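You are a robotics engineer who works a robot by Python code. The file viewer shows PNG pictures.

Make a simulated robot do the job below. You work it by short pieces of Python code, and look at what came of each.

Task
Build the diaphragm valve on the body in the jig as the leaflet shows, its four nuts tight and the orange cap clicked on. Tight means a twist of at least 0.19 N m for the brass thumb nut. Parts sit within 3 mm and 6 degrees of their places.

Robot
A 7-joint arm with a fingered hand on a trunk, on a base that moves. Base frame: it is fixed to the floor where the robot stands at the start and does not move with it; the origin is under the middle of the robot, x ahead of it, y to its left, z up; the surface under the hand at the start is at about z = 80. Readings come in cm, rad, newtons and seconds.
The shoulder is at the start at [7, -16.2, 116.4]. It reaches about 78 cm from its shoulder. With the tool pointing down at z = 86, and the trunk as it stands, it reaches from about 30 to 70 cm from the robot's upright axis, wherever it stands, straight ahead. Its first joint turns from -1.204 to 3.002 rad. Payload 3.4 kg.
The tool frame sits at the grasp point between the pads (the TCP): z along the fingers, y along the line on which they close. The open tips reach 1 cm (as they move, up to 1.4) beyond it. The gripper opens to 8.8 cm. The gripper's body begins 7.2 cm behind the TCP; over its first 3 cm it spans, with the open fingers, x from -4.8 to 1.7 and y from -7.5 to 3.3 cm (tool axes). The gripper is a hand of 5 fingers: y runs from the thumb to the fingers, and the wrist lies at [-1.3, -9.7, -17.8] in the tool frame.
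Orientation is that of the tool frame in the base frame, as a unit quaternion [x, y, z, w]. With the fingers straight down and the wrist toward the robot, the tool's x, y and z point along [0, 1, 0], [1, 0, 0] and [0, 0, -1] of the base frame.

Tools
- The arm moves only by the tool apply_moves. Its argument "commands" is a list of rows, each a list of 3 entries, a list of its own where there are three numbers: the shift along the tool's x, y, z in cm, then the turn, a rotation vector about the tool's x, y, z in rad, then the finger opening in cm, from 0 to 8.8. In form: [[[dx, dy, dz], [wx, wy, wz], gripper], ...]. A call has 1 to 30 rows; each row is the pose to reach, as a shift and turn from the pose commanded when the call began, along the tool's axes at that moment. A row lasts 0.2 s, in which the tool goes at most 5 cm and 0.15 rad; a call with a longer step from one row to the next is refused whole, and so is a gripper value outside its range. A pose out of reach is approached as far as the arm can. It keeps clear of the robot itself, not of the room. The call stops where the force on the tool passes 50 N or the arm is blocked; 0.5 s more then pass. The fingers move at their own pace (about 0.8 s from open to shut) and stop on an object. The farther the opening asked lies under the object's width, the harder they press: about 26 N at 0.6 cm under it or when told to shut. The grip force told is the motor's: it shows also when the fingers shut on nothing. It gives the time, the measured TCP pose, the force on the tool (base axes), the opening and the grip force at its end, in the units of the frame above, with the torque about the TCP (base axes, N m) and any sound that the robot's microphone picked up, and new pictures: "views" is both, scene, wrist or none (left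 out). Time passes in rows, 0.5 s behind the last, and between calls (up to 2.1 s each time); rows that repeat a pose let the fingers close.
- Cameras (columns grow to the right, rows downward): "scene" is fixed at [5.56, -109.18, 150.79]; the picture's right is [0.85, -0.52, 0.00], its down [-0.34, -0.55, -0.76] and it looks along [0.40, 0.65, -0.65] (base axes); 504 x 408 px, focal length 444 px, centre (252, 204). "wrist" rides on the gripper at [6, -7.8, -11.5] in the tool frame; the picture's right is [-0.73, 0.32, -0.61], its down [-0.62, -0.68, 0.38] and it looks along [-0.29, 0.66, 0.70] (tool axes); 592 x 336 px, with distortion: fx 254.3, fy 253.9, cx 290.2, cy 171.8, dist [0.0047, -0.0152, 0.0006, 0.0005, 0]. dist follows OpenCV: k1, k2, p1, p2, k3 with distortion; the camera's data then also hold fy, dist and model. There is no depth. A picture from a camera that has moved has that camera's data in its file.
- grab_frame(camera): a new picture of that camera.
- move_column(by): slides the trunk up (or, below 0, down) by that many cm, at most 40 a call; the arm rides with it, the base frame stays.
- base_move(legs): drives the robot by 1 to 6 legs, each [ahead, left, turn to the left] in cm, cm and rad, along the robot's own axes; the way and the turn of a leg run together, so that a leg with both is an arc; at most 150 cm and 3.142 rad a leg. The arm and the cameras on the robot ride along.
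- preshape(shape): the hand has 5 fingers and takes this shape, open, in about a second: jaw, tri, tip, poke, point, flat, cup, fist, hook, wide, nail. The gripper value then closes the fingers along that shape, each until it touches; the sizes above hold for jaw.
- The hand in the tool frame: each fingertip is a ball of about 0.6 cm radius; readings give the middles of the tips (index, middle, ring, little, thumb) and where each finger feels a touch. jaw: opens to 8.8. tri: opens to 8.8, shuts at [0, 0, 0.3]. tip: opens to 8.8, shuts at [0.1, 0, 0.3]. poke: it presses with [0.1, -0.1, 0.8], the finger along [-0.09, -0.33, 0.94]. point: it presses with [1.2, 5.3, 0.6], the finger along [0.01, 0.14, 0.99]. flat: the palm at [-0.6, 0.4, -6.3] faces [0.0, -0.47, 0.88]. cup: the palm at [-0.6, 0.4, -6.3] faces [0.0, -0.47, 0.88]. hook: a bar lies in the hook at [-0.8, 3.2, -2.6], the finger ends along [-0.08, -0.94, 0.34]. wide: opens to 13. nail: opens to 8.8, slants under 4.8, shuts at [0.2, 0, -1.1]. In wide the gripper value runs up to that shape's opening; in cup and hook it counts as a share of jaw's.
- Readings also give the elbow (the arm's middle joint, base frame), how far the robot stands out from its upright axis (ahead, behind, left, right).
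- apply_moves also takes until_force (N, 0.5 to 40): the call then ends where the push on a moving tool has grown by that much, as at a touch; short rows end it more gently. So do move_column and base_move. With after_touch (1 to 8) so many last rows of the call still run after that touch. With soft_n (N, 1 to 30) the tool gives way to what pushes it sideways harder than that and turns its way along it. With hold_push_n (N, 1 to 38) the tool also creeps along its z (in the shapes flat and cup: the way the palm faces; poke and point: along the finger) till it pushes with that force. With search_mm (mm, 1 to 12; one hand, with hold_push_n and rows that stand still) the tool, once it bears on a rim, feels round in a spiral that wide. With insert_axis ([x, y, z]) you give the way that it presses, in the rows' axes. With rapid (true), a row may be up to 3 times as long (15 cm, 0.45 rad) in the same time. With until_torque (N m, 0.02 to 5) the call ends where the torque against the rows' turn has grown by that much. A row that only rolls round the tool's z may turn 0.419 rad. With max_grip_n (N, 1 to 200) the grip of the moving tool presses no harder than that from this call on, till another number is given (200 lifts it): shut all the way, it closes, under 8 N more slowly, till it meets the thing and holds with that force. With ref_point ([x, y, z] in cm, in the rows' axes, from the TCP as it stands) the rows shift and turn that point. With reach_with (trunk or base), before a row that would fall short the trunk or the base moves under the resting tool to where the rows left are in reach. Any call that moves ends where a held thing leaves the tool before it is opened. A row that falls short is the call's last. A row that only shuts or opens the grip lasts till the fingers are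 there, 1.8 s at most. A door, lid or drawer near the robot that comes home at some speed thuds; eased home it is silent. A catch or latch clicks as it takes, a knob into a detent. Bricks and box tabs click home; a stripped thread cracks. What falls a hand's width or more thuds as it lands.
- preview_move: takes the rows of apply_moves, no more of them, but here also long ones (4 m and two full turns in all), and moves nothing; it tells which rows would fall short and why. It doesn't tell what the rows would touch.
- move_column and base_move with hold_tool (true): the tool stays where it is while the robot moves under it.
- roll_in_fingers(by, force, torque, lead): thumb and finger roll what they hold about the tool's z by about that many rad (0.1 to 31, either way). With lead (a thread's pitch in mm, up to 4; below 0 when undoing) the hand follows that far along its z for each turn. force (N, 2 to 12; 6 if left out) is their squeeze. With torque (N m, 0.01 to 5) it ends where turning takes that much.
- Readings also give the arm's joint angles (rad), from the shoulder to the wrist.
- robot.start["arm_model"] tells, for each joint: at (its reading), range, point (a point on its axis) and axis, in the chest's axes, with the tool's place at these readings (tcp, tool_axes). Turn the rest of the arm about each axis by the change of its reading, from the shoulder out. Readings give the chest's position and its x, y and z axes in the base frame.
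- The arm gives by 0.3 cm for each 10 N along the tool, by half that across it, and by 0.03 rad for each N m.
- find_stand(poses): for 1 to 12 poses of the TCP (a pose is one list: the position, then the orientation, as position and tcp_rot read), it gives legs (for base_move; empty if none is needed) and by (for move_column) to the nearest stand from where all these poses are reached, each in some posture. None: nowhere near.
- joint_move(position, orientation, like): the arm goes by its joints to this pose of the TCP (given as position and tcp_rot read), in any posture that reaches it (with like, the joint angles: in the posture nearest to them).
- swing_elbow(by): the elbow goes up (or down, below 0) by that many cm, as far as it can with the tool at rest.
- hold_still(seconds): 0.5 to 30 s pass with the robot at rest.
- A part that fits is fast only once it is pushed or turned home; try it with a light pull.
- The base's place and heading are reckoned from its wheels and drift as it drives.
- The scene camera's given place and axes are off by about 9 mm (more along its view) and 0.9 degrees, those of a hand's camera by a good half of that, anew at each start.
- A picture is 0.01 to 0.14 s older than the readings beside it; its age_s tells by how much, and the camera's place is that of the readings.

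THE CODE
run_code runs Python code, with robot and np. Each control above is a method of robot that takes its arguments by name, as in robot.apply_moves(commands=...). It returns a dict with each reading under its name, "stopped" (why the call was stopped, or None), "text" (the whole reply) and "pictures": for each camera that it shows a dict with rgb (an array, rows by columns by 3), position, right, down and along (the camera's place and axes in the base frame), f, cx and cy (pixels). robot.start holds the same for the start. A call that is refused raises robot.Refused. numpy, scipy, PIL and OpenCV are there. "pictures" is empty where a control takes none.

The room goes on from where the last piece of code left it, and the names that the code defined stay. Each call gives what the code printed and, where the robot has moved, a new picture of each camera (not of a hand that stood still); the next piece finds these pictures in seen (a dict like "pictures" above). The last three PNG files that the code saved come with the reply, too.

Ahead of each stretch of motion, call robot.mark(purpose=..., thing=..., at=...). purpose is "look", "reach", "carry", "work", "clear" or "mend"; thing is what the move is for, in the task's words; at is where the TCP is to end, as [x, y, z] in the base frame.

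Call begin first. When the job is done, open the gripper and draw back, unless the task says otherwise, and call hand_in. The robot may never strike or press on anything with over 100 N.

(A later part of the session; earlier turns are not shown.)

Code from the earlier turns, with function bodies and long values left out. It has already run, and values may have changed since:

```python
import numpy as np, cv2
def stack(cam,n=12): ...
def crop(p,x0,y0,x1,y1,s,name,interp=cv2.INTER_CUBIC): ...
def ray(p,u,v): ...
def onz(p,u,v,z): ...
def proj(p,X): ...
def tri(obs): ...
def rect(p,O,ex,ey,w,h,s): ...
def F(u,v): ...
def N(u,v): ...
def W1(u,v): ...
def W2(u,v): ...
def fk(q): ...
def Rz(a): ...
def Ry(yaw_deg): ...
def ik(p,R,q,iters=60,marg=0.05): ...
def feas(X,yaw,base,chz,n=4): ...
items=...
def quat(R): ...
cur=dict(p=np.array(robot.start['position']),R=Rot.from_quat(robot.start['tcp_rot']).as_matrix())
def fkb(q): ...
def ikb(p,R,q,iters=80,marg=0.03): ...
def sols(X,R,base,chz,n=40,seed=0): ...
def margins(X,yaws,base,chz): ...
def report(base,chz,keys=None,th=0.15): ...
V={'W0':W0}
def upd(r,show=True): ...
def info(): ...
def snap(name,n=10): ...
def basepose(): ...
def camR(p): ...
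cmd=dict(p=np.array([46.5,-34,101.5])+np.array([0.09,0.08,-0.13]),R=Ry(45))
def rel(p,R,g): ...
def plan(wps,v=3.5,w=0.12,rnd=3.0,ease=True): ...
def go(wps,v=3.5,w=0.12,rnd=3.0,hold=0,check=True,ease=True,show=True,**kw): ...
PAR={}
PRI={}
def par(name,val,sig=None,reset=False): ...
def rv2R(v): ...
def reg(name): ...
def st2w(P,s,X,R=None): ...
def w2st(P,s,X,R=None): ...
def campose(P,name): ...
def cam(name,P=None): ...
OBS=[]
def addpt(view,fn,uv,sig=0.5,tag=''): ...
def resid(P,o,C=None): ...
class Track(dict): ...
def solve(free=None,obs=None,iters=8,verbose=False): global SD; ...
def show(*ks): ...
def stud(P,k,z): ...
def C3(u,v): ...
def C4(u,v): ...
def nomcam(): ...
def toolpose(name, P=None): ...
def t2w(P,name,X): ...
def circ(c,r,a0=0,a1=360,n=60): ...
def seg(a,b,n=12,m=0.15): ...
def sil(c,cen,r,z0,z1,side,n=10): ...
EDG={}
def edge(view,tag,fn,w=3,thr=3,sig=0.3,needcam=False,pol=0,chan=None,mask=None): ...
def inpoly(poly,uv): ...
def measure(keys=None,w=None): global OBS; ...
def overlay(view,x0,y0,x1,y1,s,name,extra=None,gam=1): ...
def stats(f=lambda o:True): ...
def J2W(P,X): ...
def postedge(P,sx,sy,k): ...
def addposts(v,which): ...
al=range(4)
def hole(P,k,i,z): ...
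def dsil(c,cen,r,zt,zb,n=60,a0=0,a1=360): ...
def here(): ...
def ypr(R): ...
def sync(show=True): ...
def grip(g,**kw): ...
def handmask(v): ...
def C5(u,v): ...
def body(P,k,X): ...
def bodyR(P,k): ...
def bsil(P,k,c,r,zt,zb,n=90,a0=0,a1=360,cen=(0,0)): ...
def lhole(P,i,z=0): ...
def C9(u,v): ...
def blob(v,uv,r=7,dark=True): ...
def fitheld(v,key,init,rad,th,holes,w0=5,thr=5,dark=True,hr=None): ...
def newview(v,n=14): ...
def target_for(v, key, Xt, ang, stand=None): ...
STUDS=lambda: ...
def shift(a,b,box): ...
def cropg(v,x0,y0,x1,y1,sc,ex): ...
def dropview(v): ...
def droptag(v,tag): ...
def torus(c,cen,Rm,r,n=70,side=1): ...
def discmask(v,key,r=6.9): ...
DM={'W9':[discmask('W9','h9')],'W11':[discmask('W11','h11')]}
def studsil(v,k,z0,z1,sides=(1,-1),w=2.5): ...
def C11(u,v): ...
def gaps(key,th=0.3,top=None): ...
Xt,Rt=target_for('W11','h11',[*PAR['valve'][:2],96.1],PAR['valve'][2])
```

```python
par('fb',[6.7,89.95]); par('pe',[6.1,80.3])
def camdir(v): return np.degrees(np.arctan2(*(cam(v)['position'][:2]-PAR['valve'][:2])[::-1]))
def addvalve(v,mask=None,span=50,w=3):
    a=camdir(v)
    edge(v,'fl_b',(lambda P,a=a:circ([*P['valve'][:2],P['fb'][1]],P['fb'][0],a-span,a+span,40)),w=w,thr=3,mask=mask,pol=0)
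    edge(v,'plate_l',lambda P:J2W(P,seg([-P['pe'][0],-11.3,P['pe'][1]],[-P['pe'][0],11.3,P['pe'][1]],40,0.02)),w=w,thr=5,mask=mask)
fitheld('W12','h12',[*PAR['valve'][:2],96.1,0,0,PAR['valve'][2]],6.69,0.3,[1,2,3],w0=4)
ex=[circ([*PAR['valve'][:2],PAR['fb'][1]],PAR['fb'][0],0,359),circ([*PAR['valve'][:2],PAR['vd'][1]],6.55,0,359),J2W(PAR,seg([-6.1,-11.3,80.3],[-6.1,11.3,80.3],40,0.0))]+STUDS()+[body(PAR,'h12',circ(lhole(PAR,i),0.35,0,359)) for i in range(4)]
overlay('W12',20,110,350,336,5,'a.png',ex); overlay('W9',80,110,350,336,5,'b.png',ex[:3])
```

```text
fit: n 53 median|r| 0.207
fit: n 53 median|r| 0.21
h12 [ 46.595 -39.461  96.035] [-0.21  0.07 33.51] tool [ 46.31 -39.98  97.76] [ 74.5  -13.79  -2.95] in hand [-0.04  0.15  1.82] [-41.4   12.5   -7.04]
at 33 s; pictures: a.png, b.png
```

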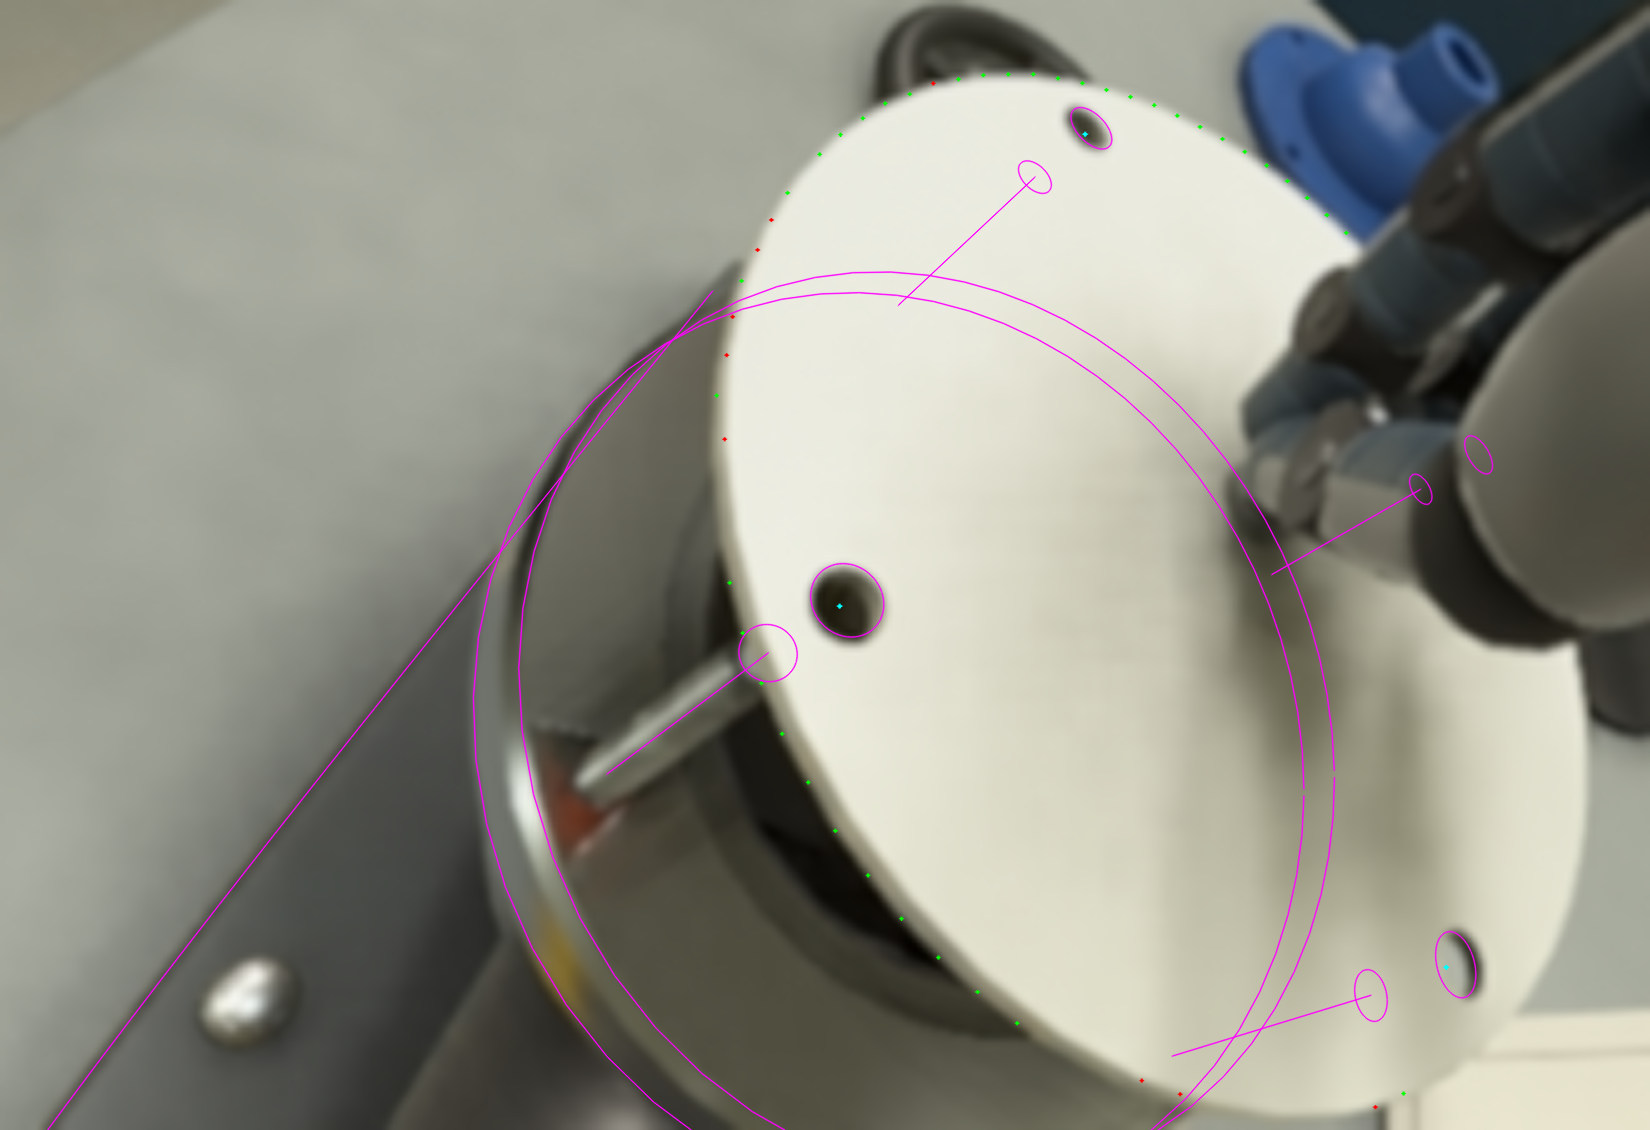

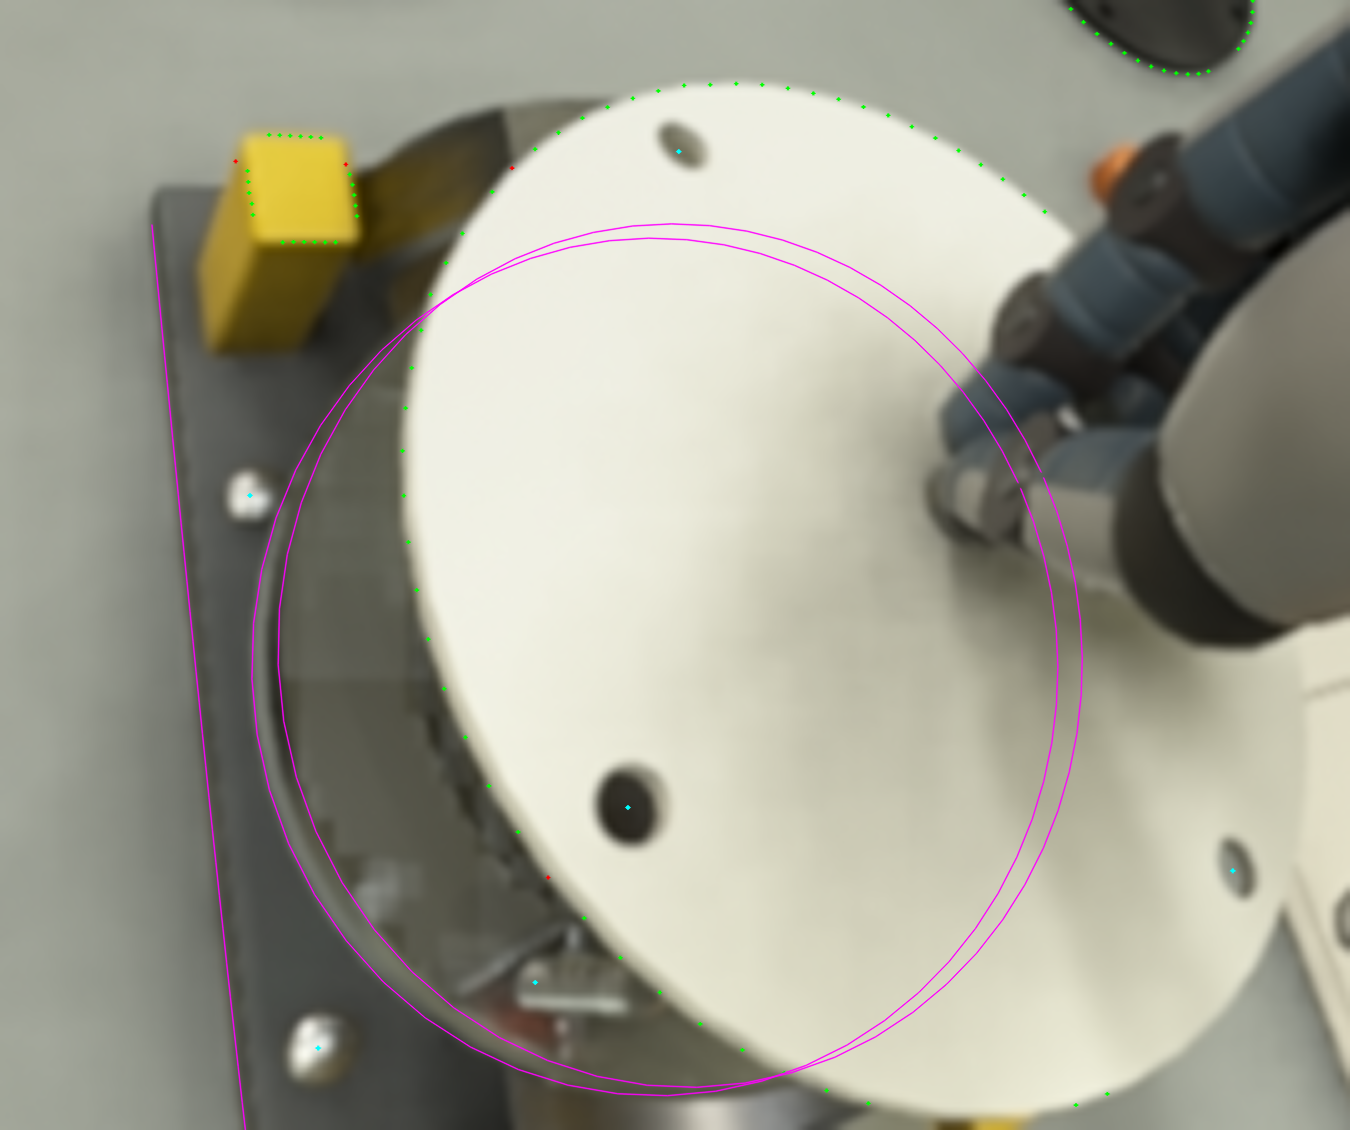

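```python
def whitefit(v,key,holes=(1,2,3)):
    droptag(v,'held_o'); droptag(v,'hh')
    # polarity: try both, keep the one with the bright side inside
    edge(v,'held_o',lambda P:body(P,key,circ([0,0,0],P['wr'][0],n=120)),w=1.5,thr=2.5,pol=-POL)
    for i in holes: edge(v,'held_h%d'%i,(lambda P,i=i:body(P,key,circ(lhole(P,i),P['wd'][2],n=20))),w=1.5,thr=4,pol=POL)
# sign of the outward normal for a counter-clockwise circle seen from above
uv=proj(cam('W12'),circ([46,-39,95],3,n=20)); t=np.gradient(uv,axis=0); POL=int(np.sign((np.c_[t[:,1],-t[:,0]]*(uv-uv.mean(0))).sum())); print(POL)
par('wr',[6.69])
for v,k in (('W9','h9'),('W11','h11'),('W12','h12')): whitefit(v,k)
DM['W12']=[discmask('W12','h12')]
for v in ('W0','W1','W2','W3','W9','W11','W12'): addvalve(v,DM.get(v),span=45)
EDG[('W12','plate_l')]['fn']=lambda P:J2W(P,seg([-P['pe'][0],-11.3,P['pe'][1]],[-P['pe'][0],0,P['pe'][1]],30,0.02))
def C12(u,v): return (20+(u+.5)/5-.5,110+(v+.5)/5-.5)
addpt('W12','screw2',C12(252,1002),0.8); addpt('W12','blue_h1',C12(1293,152),0.6); addpt('W12','blue_h3',C12(1297,37),0.6)
addpt('W12',lambda P:stud(P,'D',P['vd'][1]),C12(603,780),0.7,'man')
studsil('W12','D',91.3,93.7); studsil('W11','D',91.3,93.4)
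for it in range(4): measure(lambda k:k[0] in('W9','W11','W12') or k[1] in('fl_b','plate_l')); solve()
show('he','valve','vd','jig','table','fb','pe','wr','wd','h12','v_W9','v_W11','v_W12'); stats(lambda o:o['view']=='W12' or o['tag'] in('fl_b','plate_l'))
print(np.degrees(PAR['h12'][3:]),np.degrees(PAR['valve'][2]))
ex=STUDS()+[body(PAR,'h12',circ(lhole(PAR,i),0.35,0,359)) for i in range(4)]
overlay('W12',20,110,350,336,5,'a.png',ex)
```

```text
-1
fit: n 2901 median|r| 0.088
fit: n 2924 median|r| 0.093
fit: n 2928 median|r| 0.095
fit: n 2928 median|r| 0.095
he [ 0.0177  0.7434 -0.0669 -0.0126  0.0066 -0.0063] +- [0.043 0.038 0.063 0.001 0.001 0.001]
valve [ 46.526 -39.602   0.582] +- [0.045 0.041 0.002]
vd [ 5.866 90.894 94.624] +- [0.009 0.076 0.075]
jig [ 46.535 -39.563  -0.206] +- [0.047 0.042 0.001]
table [80.228] +- [0.085]
fb [ 6.585 89.673] +- [0.016 0.075]
pe [ 6.132 80.298] +- [0.016 0.098]
wr [6.718] +- [0.011]
wd [ 6.697 80.439  0.344  0.48  82.837] +- [   0.01     0.07     0.002 1000.       0.094]
h12 [ 46.65  -39.452  96.013  -0.009  -0.006   0.592] +- [0.045 0.042 0.07  0.002 0.002 0.002]
v_W9 [ 0.0461  0.0315 -0.1229 -0.0015 -0.001   0.0004] +- [0.023 0.026 0.031 0.001 0.001 0.001]
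v_W11 [-0.0044  0.0257  0.0515 -0.0008  0.0028  0.0007] +- [0.025 0.024 0.036 0.001 0.001 0.001]
v_W12 [ 0.0074  0.0009 -0.0039 -0.0002 -0.0004 -0.0008] +- [0.024 0.027 0.029 0.001 0.001 0.001]
  W12 held_o 69 med -0.01 mad 0.13
  W12 held_h1 20 med -0.23 mad 0.06
  W12 held_h2 20 med 0.10 mad 0.05
  W0 fl_b 40 med -2.71 mad 0.37
  W0 plate_l 40 med -0.00 mad 0.05
  W1 fl_b 34 med -2.07 mad 0.95
  W1 plate_l 30 med -0.02 mad 0.04
  W2 fl_b 19 med 0.43 mad 0.14
  W2 plate_l 40 med 0.06 mad 0.06
  W3 fl_b 25 med -1.28 mad 1.78
  W3 plate_l 23 med -0.06 mad 0.08
  W9 fl_b 39 med -0.04 mad 1.14
  W9 plate_l 30 med -0.06 mad 0.09
  W11 fl_b 27 med -0.01 mad 0.12
  W11 plate_l 28 med 0.04 mad 0.07
  W12 fl_b 25 med 0.07 mad 0.25
  W12 plate_l 18 med -0.03 mad 0.03
  W12 studD1 8 med 2.05 mad 0.10
  W12 studD-1 8 med 0.05 mad 0.04
[-0.51065594 -0.33419468 33.9476415 ] 33.35537646730722
at 33 s; pictures: a.png
```

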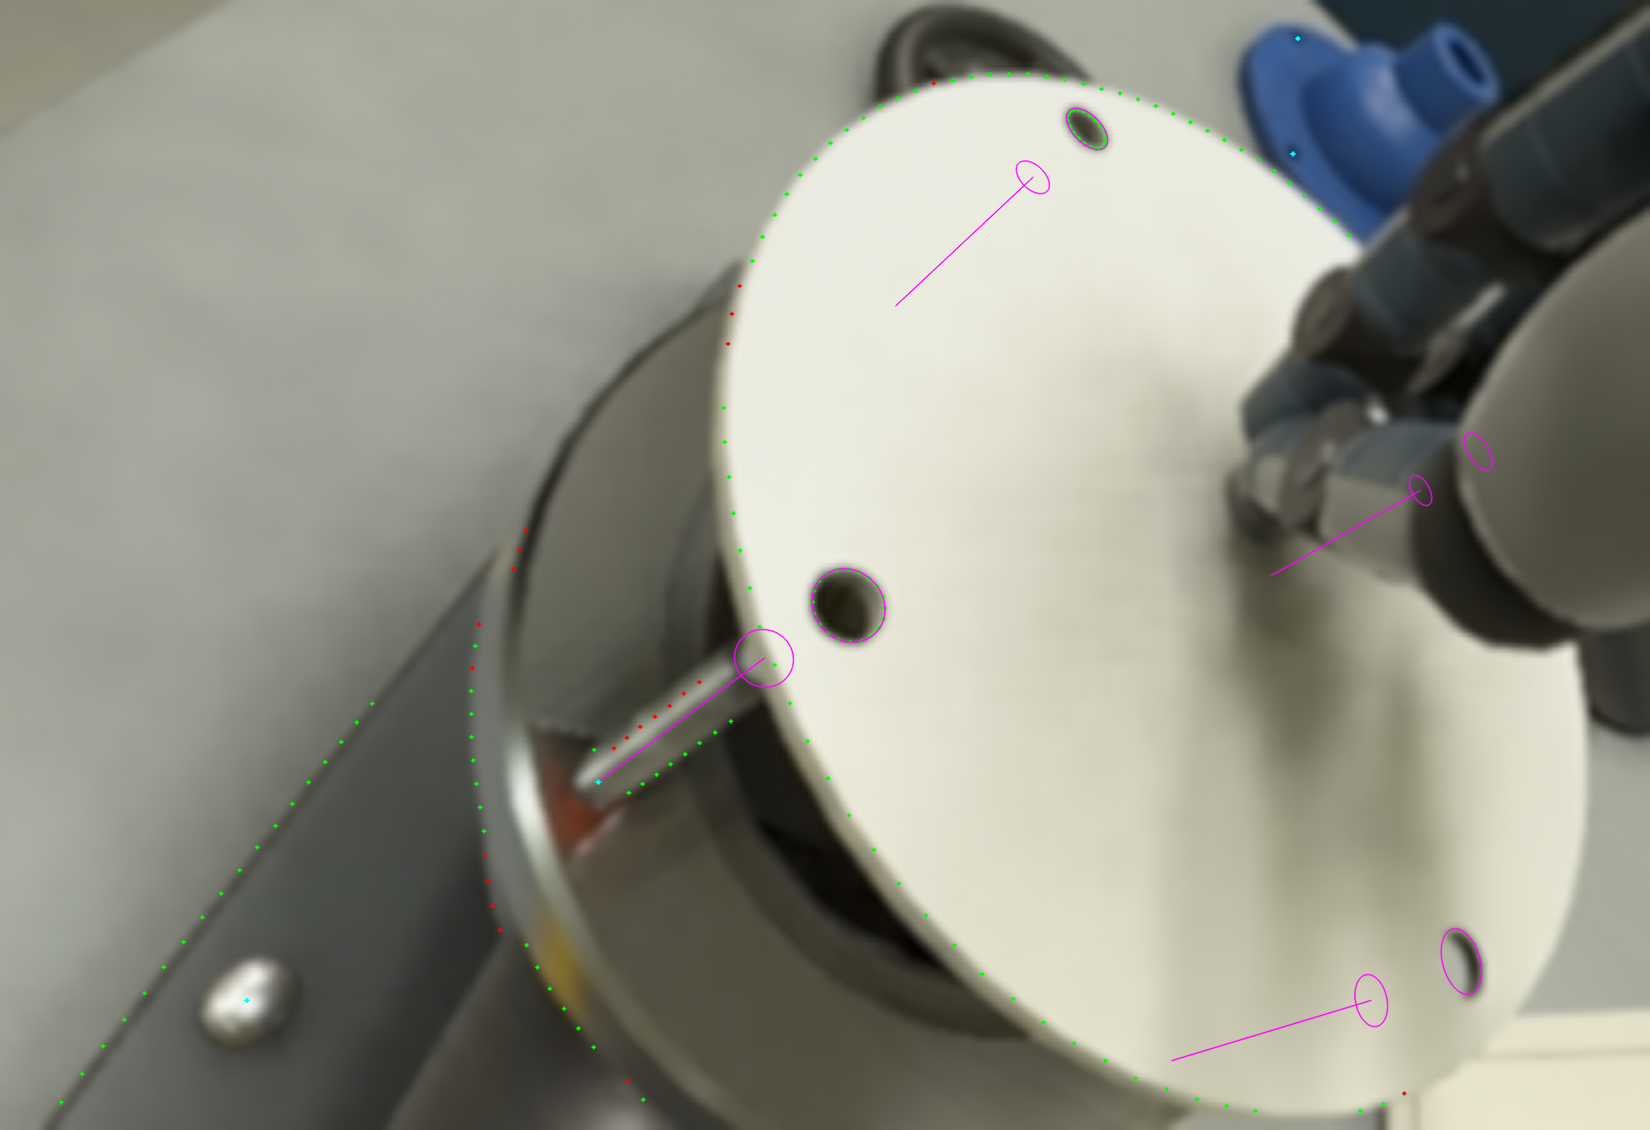

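```python
HAND=np.array([(305,215),(325,175),(362,135),(355,105),(372,88),(592,100),(592,335),(470,335),(400,245),(330,268),(305,250)])
for k in [k for k in EDG if k[1]=='fl_b']: droptag(*k)
droptag('W12','studD1')
for it in range(2): measure(lambda k:k[0] in('W9','W11','W12')); solve()
show('he','valve','vd','jig','h12'); print(np.degrees(PAR['h12'][3:]),np.degrees(PAR['valve'][2]))
o,R=toolpose('W12'); print(o,ypr(R),cmd['p'],ypr(cmd['R']))
cmd['p'],cmd['R']=o,R
Xt,Rt=target_for('W12','h12',[*PAR['valve'][:2],95.3],PAR['valve'][2]); print(Xt,ypr(Rt))
r=go([(Xt+[0,0,0.4],Rt,0),(Xt,Rt,0)],v=0.3,w=0.03,rnd=1.5,hold=2)
newview('W13')
def C2W(k_old,v_old,v_new):
    o,R=toolpose(v_old); o2,R2=toolpose(v_new); Q=R2@R.T; B=Q@bodyR(PAR,k_old); n=B[:,2]
    tv=np.cross([0,0,1],n); tv=tv/(np.linalg.norm(tv)+1e-12)*np.arccos(np.clip(n[2],-1,1)); Z=rv2R(tv).T@B
    return [*(o2+Q@(PAR[k_old][:3]-o)),tv[0],tv[1],np.arctan2(Z[1,0],Z[0,0])]
par('h13',C2W('h12','W12','W13'),reset=True); whitefit('W13','h13')
for it in range(3): measure(lambda k:k[0]=='W13'); solve(free=['h13'])
print(PAR['h13'][:3],np.degrees(PAR['h13'][3:]),gaps('h13'))
overlay('W13',20,110,350,336,5,'a.png',STUDS()); crop(V['W13'],160,200,220,260,15,'b.png')
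```

```text
fit: n 2798 median|r| 0.084
fit: n 2795 median|r| 0.084
he [ 0.0198  0.7406 -0.0866 -0.0123  0.0062 -0.0067] +- [0.043 0.039 0.067 0.001 0.001 0.001]
valve [ 46.543 -39.553   0.584] +- [0.047 0.043 0.002]
vd [ 5.871 90.84  94.592] +- [0.009 0.077 0.078]
jig [ 46.53  -39.558  -0.206] +- [0.049 0.043 0.001]
h12 [ 46.626 -39.473  96.032  -0.01   -0.005   0.592] +- [0.05  0.044 0.069 0.001 0.002 0.002]
[-0.57565217 -0.27719003 33.94496155] 33.480115167132666
[ 46.3189992  -39.9899875   97.75430737] [ 74.47 -13.78  -2.97] [ 46.23333787 -40.03203575  97.76867141] [ 74.28 -13.65  -2.78]
[ 46.23972888 -40.08552832  97.01840473] [ 73.9  -14.26  -2.54]
t 33.8 p [46.19, -40.12, 97.04] ypr [ 73.87 -14.3   -2.63] F [0.1, -0.5, -1.3] M [-0.02, 0.02, 0.0] g 0.21 14.9 stop None
    mean force : [-0.15, -0.05, -1.47]
    touch : [None, [-0.68, 0.68, 0.41], None, None, [0.29, -0.11, 0.23]]
    joints allow a turn about the tool's z of : [1.745, -1.396]
fit: n 133 median|r| 0.131
fit: n 133 median|r| 0.132
fit: n 133 median|r| 0.132
[ 46.47659739 -39.43449838  95.44576745] [ 0.06610219 -0.13935439 33.37282643] [0.47, 0.45, 0.44, 0.46]
at 34 s; pictures: scene, wrist, a.png, b.png
```

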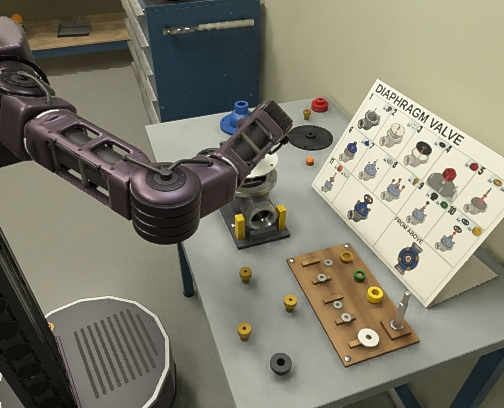

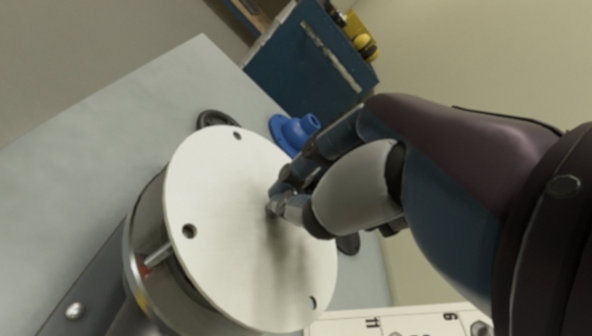

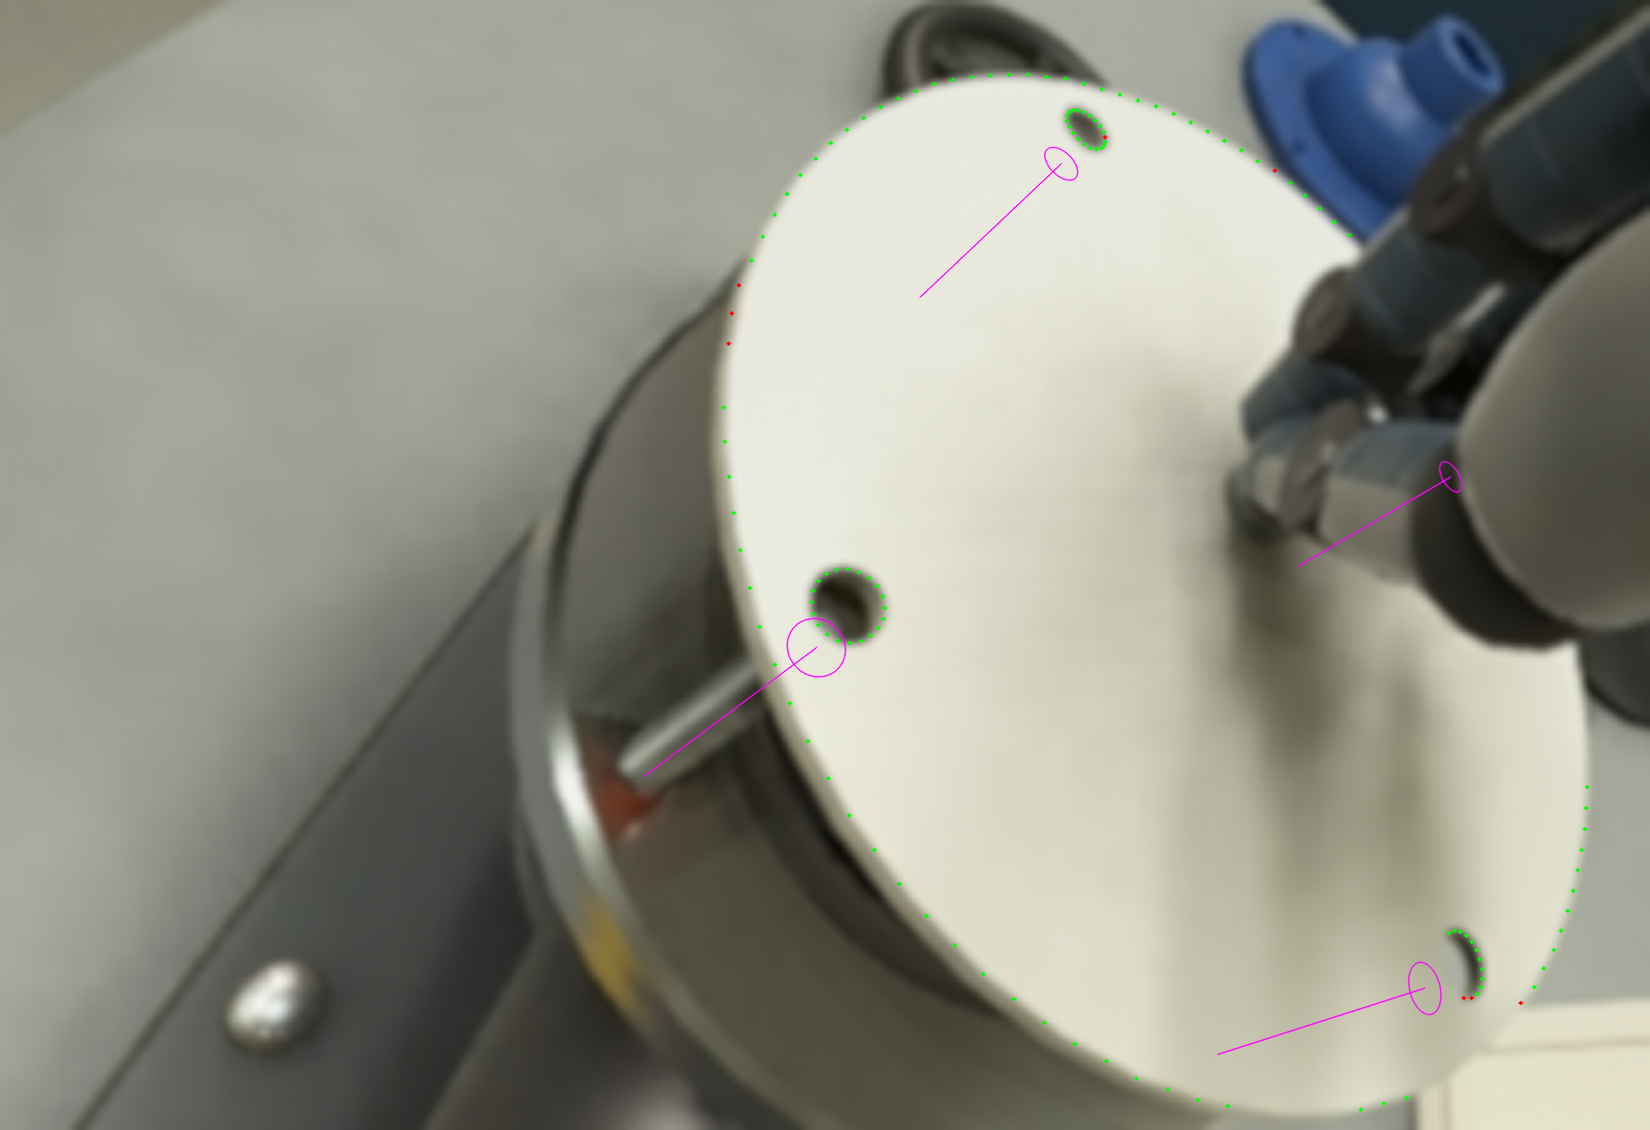

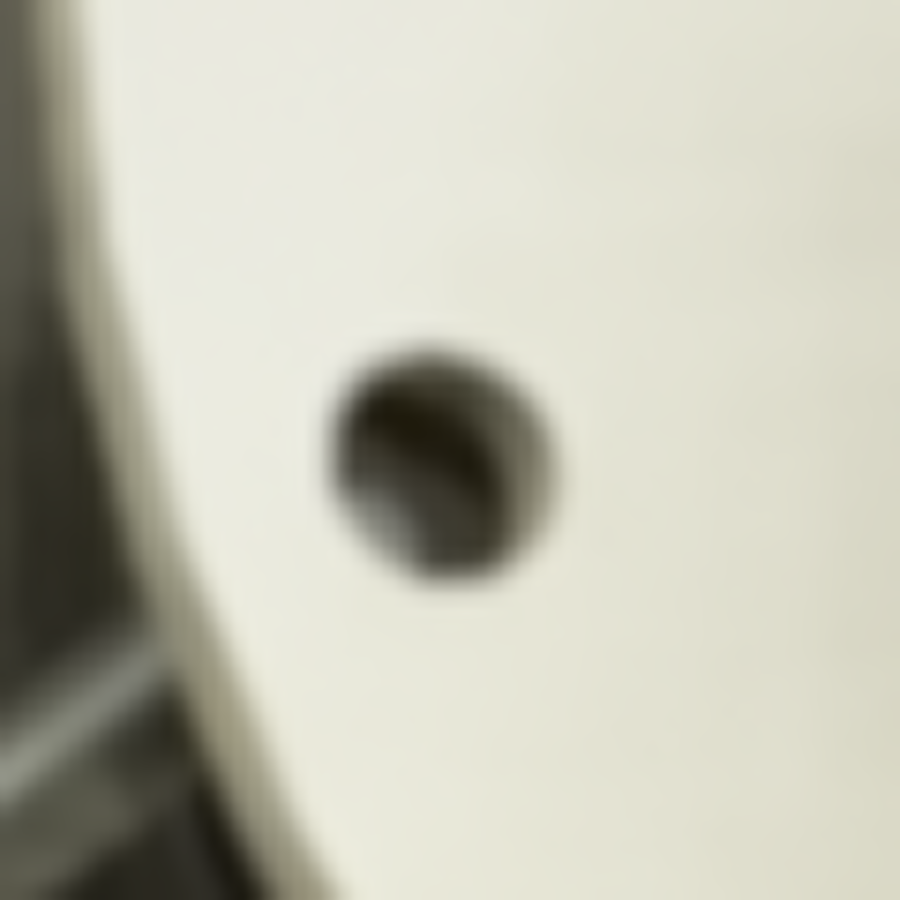

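```python
DM['W13']=[discmask('W13','h13')]
PRI['v_W13']=(np.zeros(6),np.array([.06,.06,.06,.002,.002,.002]))
def track(v0,v1,uv,r=9,guess=None):
    A=V[v0]['rgb'].mean(2).astype(np.float32); B=V[v1]['rgb'].mean(2).astype(np.float32)
    T=cv2.getRectSubPix(A,(2*r+1,2*r+1),tuple(map(float,uv))); g=np.array(guess if guess is not None else uv,float)
    M=np.array([[1,0,g[0]-r],[0,1,g[1]-r]],np.float32)
    cc,M=cv2.findTransformECC(T,B,M,cv2.MOTION_TRANSLATION,(3,100,1e-5),None,1); return M[:,2]+r,cc
for fn,r_ in (('screw2',10),('blue_h1',4),('blue_h3',3),((lambda P:stud(P,'D',P['vd'][1])),8)):
    X=PAR[fn] if isinstance(fn,str) else fn(PAR)
    uv,cc=track('W12','W13',proj(cam('W12'),X)[0],r_,proj(cam('W13'),X)[0]); print(uv-proj(cam('W13'),X)[0],cc); addpt('W13',fn,uv,0.25,'trk')
edge('W13','plate_l',EDG[('W12','plate_l')]['fn'],w=3,thr=5,mask=DM['W13']); studsil('W13','D',91.3,93.3,sides=(-1,))
for it in range(3): measure(lambda k:k[0]=='W13'); solve(free=['h13','v_W13'])
show('v_W13'); print(PAR['h13'][:3],np.degrees(PAR['h13'][3:]),gaps('h13'),PAR['valve'])
overlay('W13',130,200,220,290,12,'b.png',STUDS()+[circ(stud(PAR,'D',94.7),0.21,0,359),body(PAR,'h13',circ(lhole(PAR,2,-0.3),0.35,0,359))],gam=0.6)
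```

```text
[ 1.16261993 -2.18376708] 0.9972882744496699
[0.4871577  1.24712252] 0.8760519762505178
[ 0.29984838 -0.32464829] 0.9966335157310217
[ 1.36740315 -2.97204514] 0.9768398751497148
fit: n 166 median|r| 0.111
fit: n 166 median|r| 0.111
fit: n 166 median|r| 0.111
v_W13 [ 0.0208 -0.1424 -0.049   0.      0.0011  0.0009] +- [0.019 0.018 0.039 0.001 0.001 0.001]
[ 46.47826545 -39.56822435  95.38761677] [ 0.06885458 -0.07896115 33.42415952] [0.41, 0.4, 0.38, 0.39] [ 46.54251171 -39.55346028   0.58433824]
at 34 s; pictures: b.png
```

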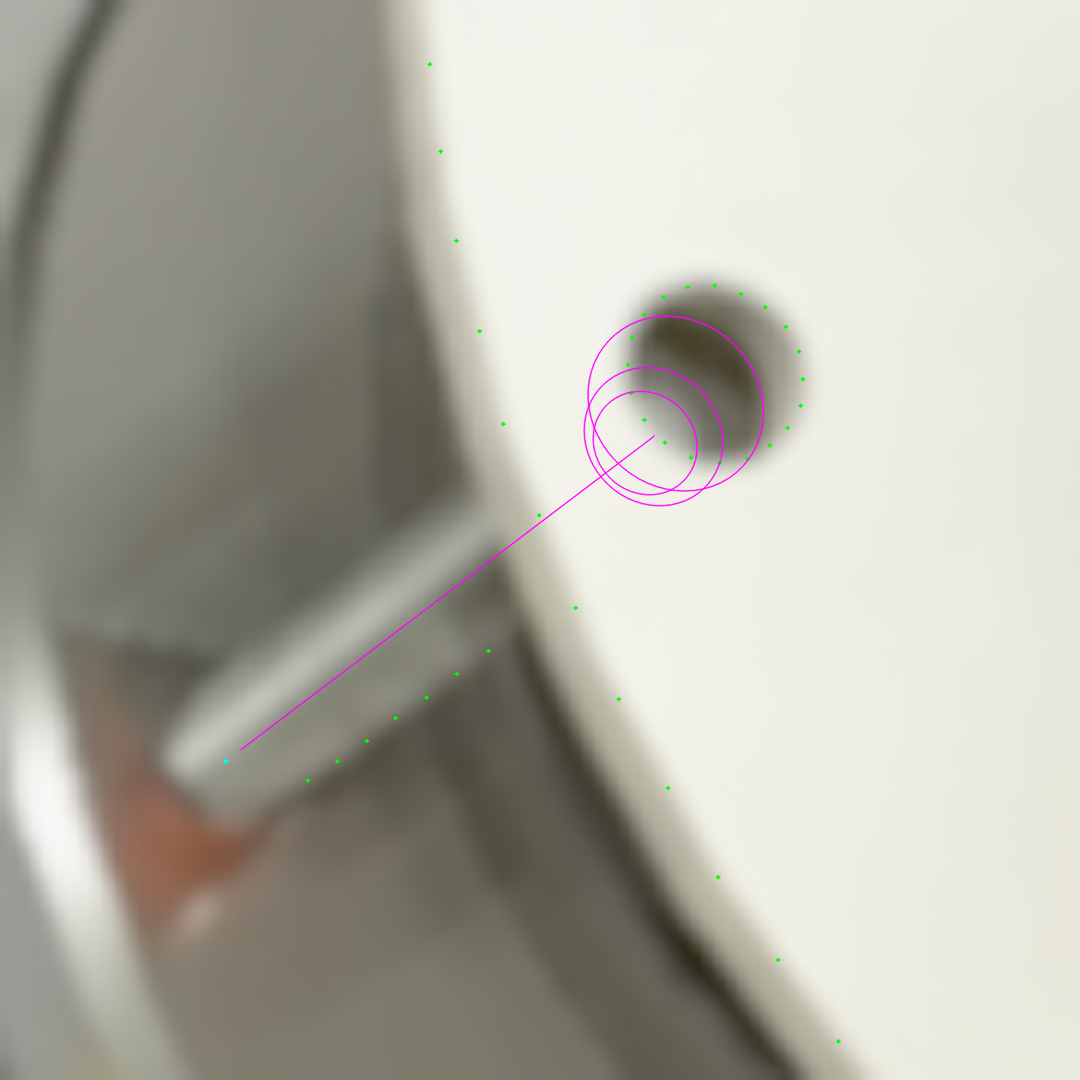

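```python
p0=cmd['p']+[0.05,0.01,0]
r=go([(p0+[0,0,-0.2],cmd['R'],0),(p0+[0,0,-1.3],cmd['R'],0)],v=0.25,rnd=1,until_force=2.5)
newview('W14',8); par('h14',C2W('h13','W13','W14'),reset=True); whitefit('W14','h14',holes=())
for it in range(3): measure(lambda k:k[0]=='W14',w=3); solve(free=['h14'])
print(PAR['h14'][:3],np.degrees(PAR['h14'][3:]),gaps('h14'))
overlay('W14',100,110,350,336,5,'a.png')
```

```text
t 35.3 p [46.28, -40.0, 95.89] ypr [ 73.87 -14.3   -2.63] F [0.9, 0.0, -1.4] M [0.0, -0.02, 0.0] g 0.21 15.0 stop None
    touch : [None, [-0.69, 0.78, 0.28], None, None, [0.23, 0.02, 0.23]]
    joints allow a turn about the tool's z of : [0.524, -1.571]
fit: n 75 median|r| 9.128
fit: n 6 median|r| 49.311
Traceback (most recent call last):
  File "code38", line 5, in <module>
    for it in range(3): measure(lambda k:k[0]=='W14',w=3); solve(free=['h14'])
                                                           ~~~~~^^^^^^^^^^^^^^
  File "code16", line 65, in solve
    r=np.concatenate(R0_); s=np.concatenate([np.full(len(x),o['sig']) for x,o in zip(R0_,obs)])
ValueError: need at least one array to concatenate
at 35 s; pictures: scene, wrist
```

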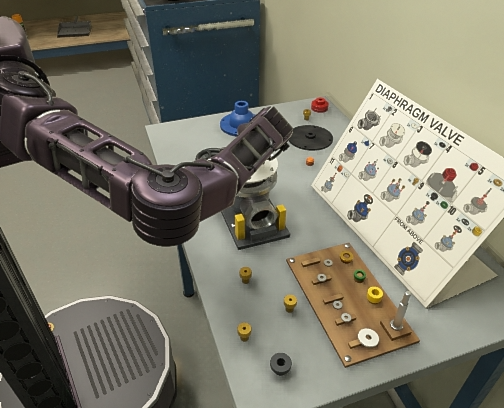

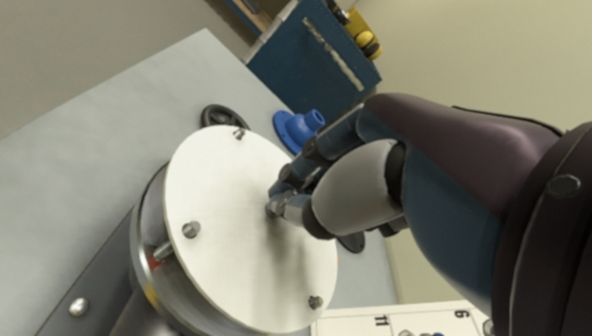

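```python
dropview('W14')
r=go([(cmd['p']+[0,0,-2.5],cmd['R'],0),(cmd['p']+[0,0,-3.3],cmd['R'],0)],v=[0.5,0.2],rnd=1,until_force=2.5); info()
newview('W15',8); crop(V['W15'],100,90,370,336,5,'a.png'); print(toolpose('W15')[0])
```

```text
t 37.6 p [46.2, -40.04, 93.01] ypr [ 73.87 -14.3   -2.63] F [-1.4, -0.7, -0.7] M [-0.01, 0.01, 0.03] g 0.23 14.8 stop stopped in row 9: the force on the tool changed by as much as was asked; the commanded pose now lies on the row's line, as far along as the tool got
    touch : [None, [-0.72, 0.67, 0.43], None, None, [0.26, 0.0, 0.08]]
    joints allow a turn about the tool's z of : [0.524, -2.094]
    stopped in row 9 : the force on the tool changed by as much as was asked; the commanded pose now lies on the row's line, as far along as the tool got
    shape tri
    fingertips [[0.67, 0.25, 0.32], [-0.95, 0.79, 0.44], [-2.07, -0.38, -5.5], [-3.01, -0.56, -5.87], [0.33, -0.3, 0.02]]
    joint angles [1.131, 1.215, -1.314, 1.777, 2.128, -0.831, -1.082]
    elbow [19.53, -64.5, 111.66]
    robot x, y, heading [0.26, -19.94, 0.003]
    chest position [0.03, -20.54, 116.65]
[ 46.33028409 -40.06024063  92.90147462]
at 38 s; pictures: scene, wrist, a.png
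```

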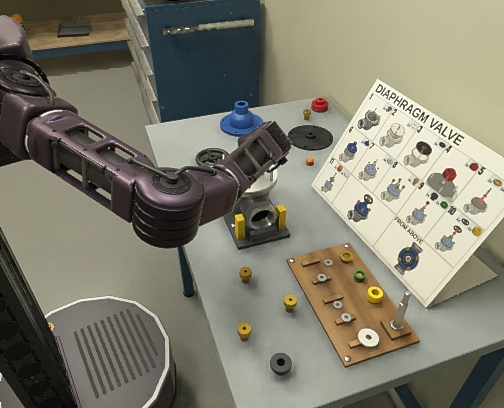

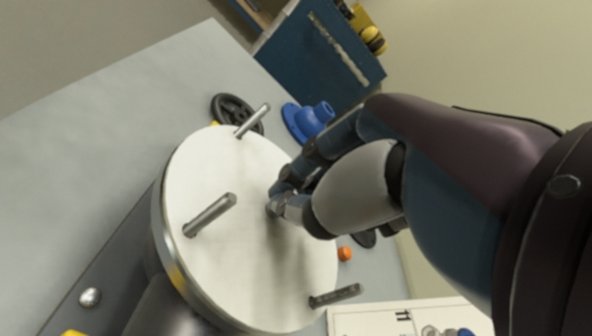

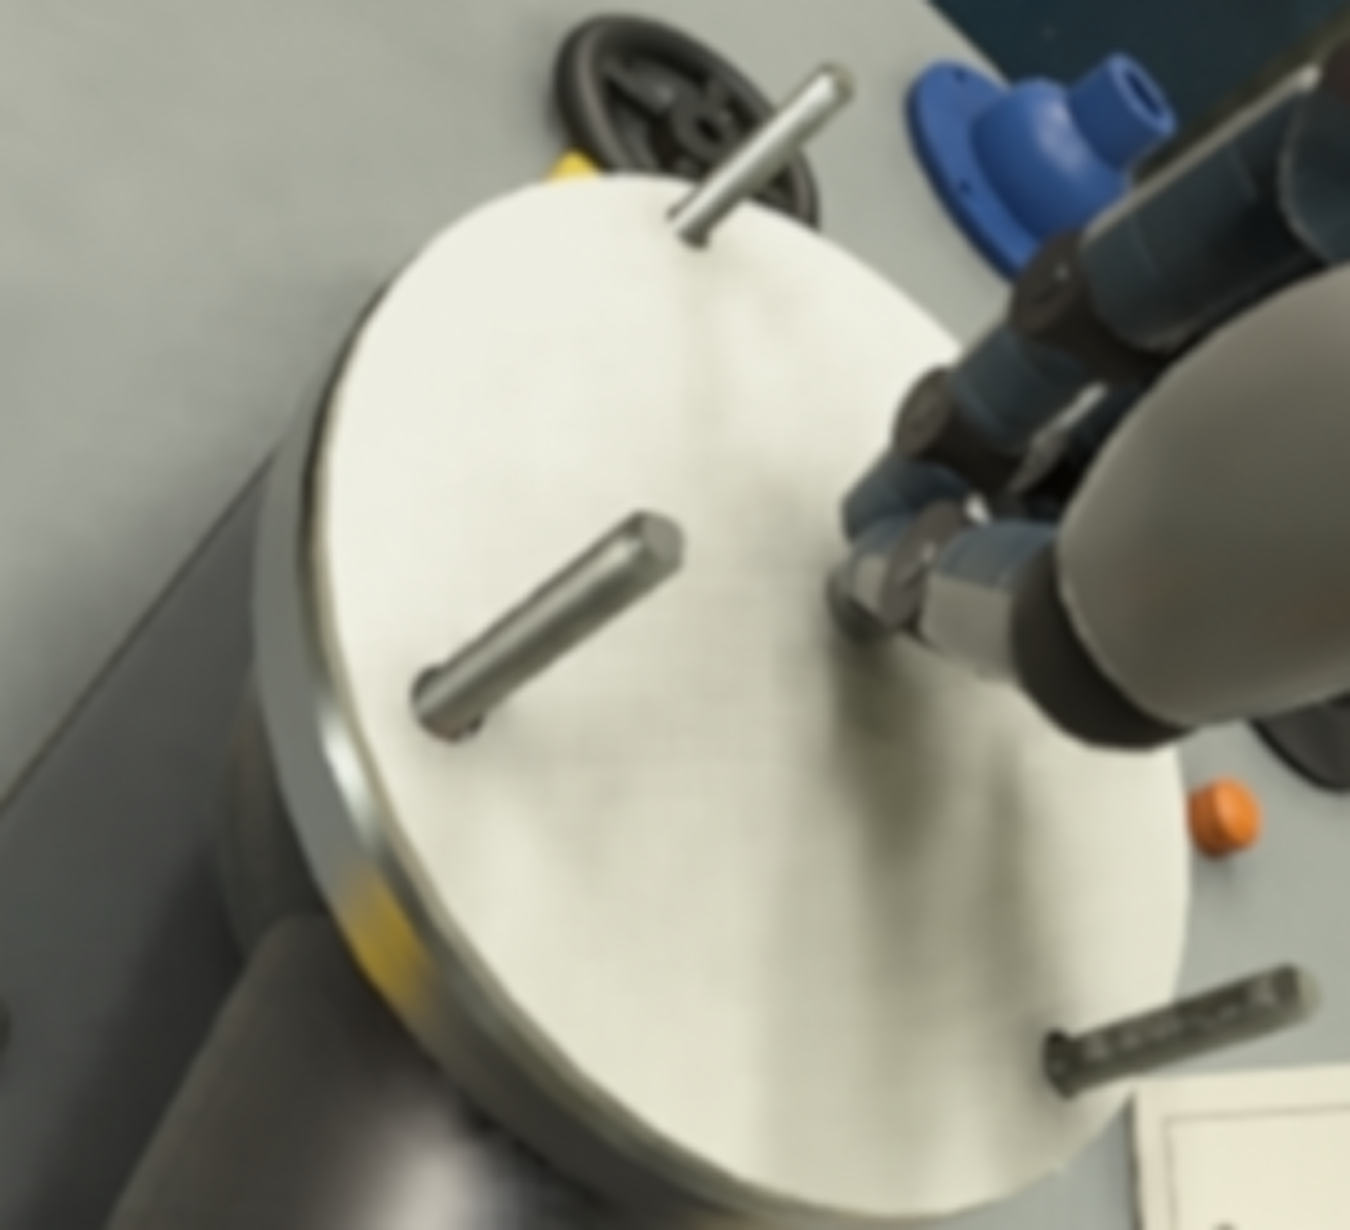

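```python
PRI['v_W15']=(np.zeros(6),np.array([.07,.07,.07,.002,.002,.002]))
for v in V:
    if 'v_'+v in PRI: PRI['v_'+v]=(np.zeros(6),np.array([.07,.07,.07,.002,.002,.002]))
par('stop',[94.7])
def C15(u,v): return (100+(u+.5)/5-.5,90+(v+.5)/5-.5)
for k,uv in (('D',(660,539)),('A',(839,79)),('C',(1309,992))): addpt('W15',(lambda P,k=k:stud(P,k,P['stop'][0])),C15(*uv),0.4,'man')
studsil('W15','D',91.6,94.2); studsil('W15','C',91.6,94.3)
addpt('W15','blue_h1',C15(964,187),0.5); addpt('W15','blue_h3',C15(960,76),0.5); addpt('W15','wheelhub',C15(711,131),0.6)
X=PAR['screw2']; uv,cc=track('W13','W15',proj(cam('W13'),X)[0],10,proj(cam('W15'),X)[0]); addpt('W15','screw2',uv,0.4)
edge('W15','plate_l',lambda P:J2W(P,seg([-P['pe'][0],-11.3,P['pe'][1]],[-P['pe'][0],-1,P['pe'][1]],30,0.02)),w=3,thr=5)
for i,uv in enumerate([(1072,448),(1014,319),(903,299),(965,447)]):
    uv=(60+uv[0]/4-.375,uv[1]/4-.375); h=onz(cam('W9'),*uv,PAR['bd'][1]); print(h.round(2),np.degrees(np.arctan2(*(h[:2]-PAR['black'][:2])[::-1])).round(1))
for it in range(3): measure(lambda k:k[0]=='W15'); solve()
show('he','valve','vd','stop','jig','table','black','bd','blackhub','v_W15'); stats(lambda o:o['view']=='W15')
items.update(black=(79.3,-20.8,81.5),valve=(46.5,-39.55,92),valve98=(46.5,-39.55,98),valveHi=(46.5,-39.55,110),red=(89.5,-11.5,83),nut4=(84.8,-11.4,82.5),bonnet=(65.5,-4,86.5),orange=(71,-31.4,81),spindle=(52.5,-82,88),wheel=(49.1,-16.4,81.5))
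yaws=np.arange(-120,150,10)
for base,chz in [((10,-10,0),114),((12,-14,0),114),((10,-16,0.15),114),((13,-10,-0.2),114),((14,-12,-0.35),114)]:
    report(base,chz,['black','valve','valve98','bonnet'])
```

```text
[ 83.34 -25.13  80.72] -45.9
[ 83.86 -17.05  80.72] 38.8
[ 75.51 -16.21  80.72] 128.4
[ 74.85 -24.51  80.72] -139.5
fit: n 3025 median|r| 0.085
fit: n 3025 median|r| 0.085
fit: n 3025 median|r| 0.085
he [ 0.02    0.7374 -0.1136 -0.0119  0.0061 -0.0067] +- [0.044 0.042 0.077 0.001 0.001 0.001]
valve [ 46.531 -39.556   0.582] +- [0.056 0.047 0.002]
vd [ 5.878 90.893 94.62 ] +- [0.01  0.08  0.084]
stop [94.5656] +- [0.085]
jig [ 46.522 -39.558  -0.205] +- [0.058 0.048 0.002]
table [80.268] +- [0.093]
black [ 79.182 -20.807   0.   ] +- [   0.101    0.088 1000.   ]
bd [ 6.647 80.734] +- [0.017 0.097]
blackhub [ 79.331 -20.671  81.556] +- [0.32  0.197 0.273]
v_W15 [-0.0155  0.0453  0.0112  0.0013  0.0007 -0.0001] +- [0.034 0.039 0.06  0.001 0.001 0.001]
  W15 studD1 8 med 0.14 mad 0.03
  W15 studD-1 8 med -0.72 mad 0.08
  W15 studC1 8 med 0.50 mad 0.08
  W15 studC-1 8 med -0.45 mad 0.04
  W15 plate_l 18 med 0.02 mad 0.03
(10, -10, 0) 114
    black (np.int64(-40), np.int64(30), 8) 0.66
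    valve (np.int64(20), np.int64(60), 5) 0.3
    valve98 (np.int64(20), np.int64(60), 5) 0.24
    bonnet (np.int64(-30), np.int64(110), 15) 0.63
(12, -14, 0) 114
    black (np.int64(-50), np.int64(50), 11) 0.69
    valve (np.int64(50), np.int64(100), 4) 0.21
    valve98 (np.int64(50), np.int64(60), 2) 0.2
    bonnet (np.int64(-30), np.int64(110), 15) 0.63
(10, -16, 0.15) 114
    black (np.int64(-50), np.int64(50), 11) 0.7
    valve (np.int64(50), np.int64(90), 5) 0.25
    valve98 (np.int64(50), np.int64(60), 2) 0.17
    bonnet (np.int64(-30), np.int64(110), 15) 0.63
(13, -10, -0.2) 114
    black (np.int64(-30), np.int64(30), 7) 0.48
    valve (np.int64(20), np.int64(100), 9) 0.29
    valve98 (np.int64(30), np.int64(80), 6) 0.25
    bonnet (np.int64(-20), np.int64(100), 13) 0.53
(14, -12, -0.35) 114
    black None 0.14
    valve (np.int64(20), np.int64(110), 10) 0.43
    valve98 (np.int64(30), np.int64(100), 8) 0.39
    bonnet (np.int64(10), np.int64(80), 8) 0.29
at 38 s; pictures: none, as the robot has not moved
```

```python
def drive(x,y,h,**kw):
    bx,by,bh=cur['r']['robot x, y, heading']; th=h-bh
    d=Rz(-bh-th/2)@np.array([x-bx,y-by,0])/(np.sinc(th/2/np.pi))
    r=upd(robot.base_move(legs=[[float(d[0]),float(d[1]),float(th)]],**kw)); print('   base',r['robot x, y, heading'])
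    old=cur['stand']; cur['stand']=max(int(k[2:]) for k in PAR if k.startswith('st') and k[2:].isdigit())+1
    par('st%d'%cur['stand'],PAR['st%d'%old].copy(),[1,1,.02]); cmd['p'],cmd['R']=here(); return r
cmd['p'],cmd['R']=toolpose('W15')
robot.mark(purpose='clear',thing='white diaphragm',at=[47,-38,101])
p0=cmd['p'].copy(); R_=cmd['R'].copy()
r=go([(p0,R_,2.6),(p0+[0,0,0.05],R_,2.8),(p0+[0,0,4.5],R_,3.0),((47,-38,101),Ry(50),3.4)],v=[0.1,0.03,1.8,2.5],rnd=1.5)
newview('W16',10); crop(V['W16'],60,90,370,336,4,'a.png')
robot.mark(purpose='reach',thing='black diaphragm',at=[79.2,-20.8,81.7])
r=drive(13,-11,-0.2); info()
```

```text
t 40.8 p [46.98, -37.94, 101.03] ypr [50.12  0.39 -0.26] F [-0.2, 0.5, -0.1] M [-0.02, 0.02, 0.01] g 3.3 0.0 stop None
    joints allow a turn about the tool's z of : [2.443, -1.396]
t 42.6 p [55.23, -38.11, 101.14] ypr [38.56  0.36 -0.3 ] F [0.5, 0.6, 0.4] M [0.02, 0.02, 0.0] g 3.3 0.1 stop None
   base [12.79, -11.3, -0.197]
    shape tri
    fingertips [[0.82, 2.29, 0.29], [-0.75, 2.24, 0.27], [-2.06, -0.58, -4.65], [-3.03, -0.76, -5.23], [-0.03, -2.31, 0.24]]
    joint angles [1.459, 1.141, -1.349, 1.993, 1.59, -1.061, -0.031]
    elbow [25.97, -57.84, 115.54]
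    robot x, y, heading [12.79, -11.3, -0.197]
    chest position [12.71, -11.59, 116.7]
at 43 s; pictures: scene, wrist, a.png
```

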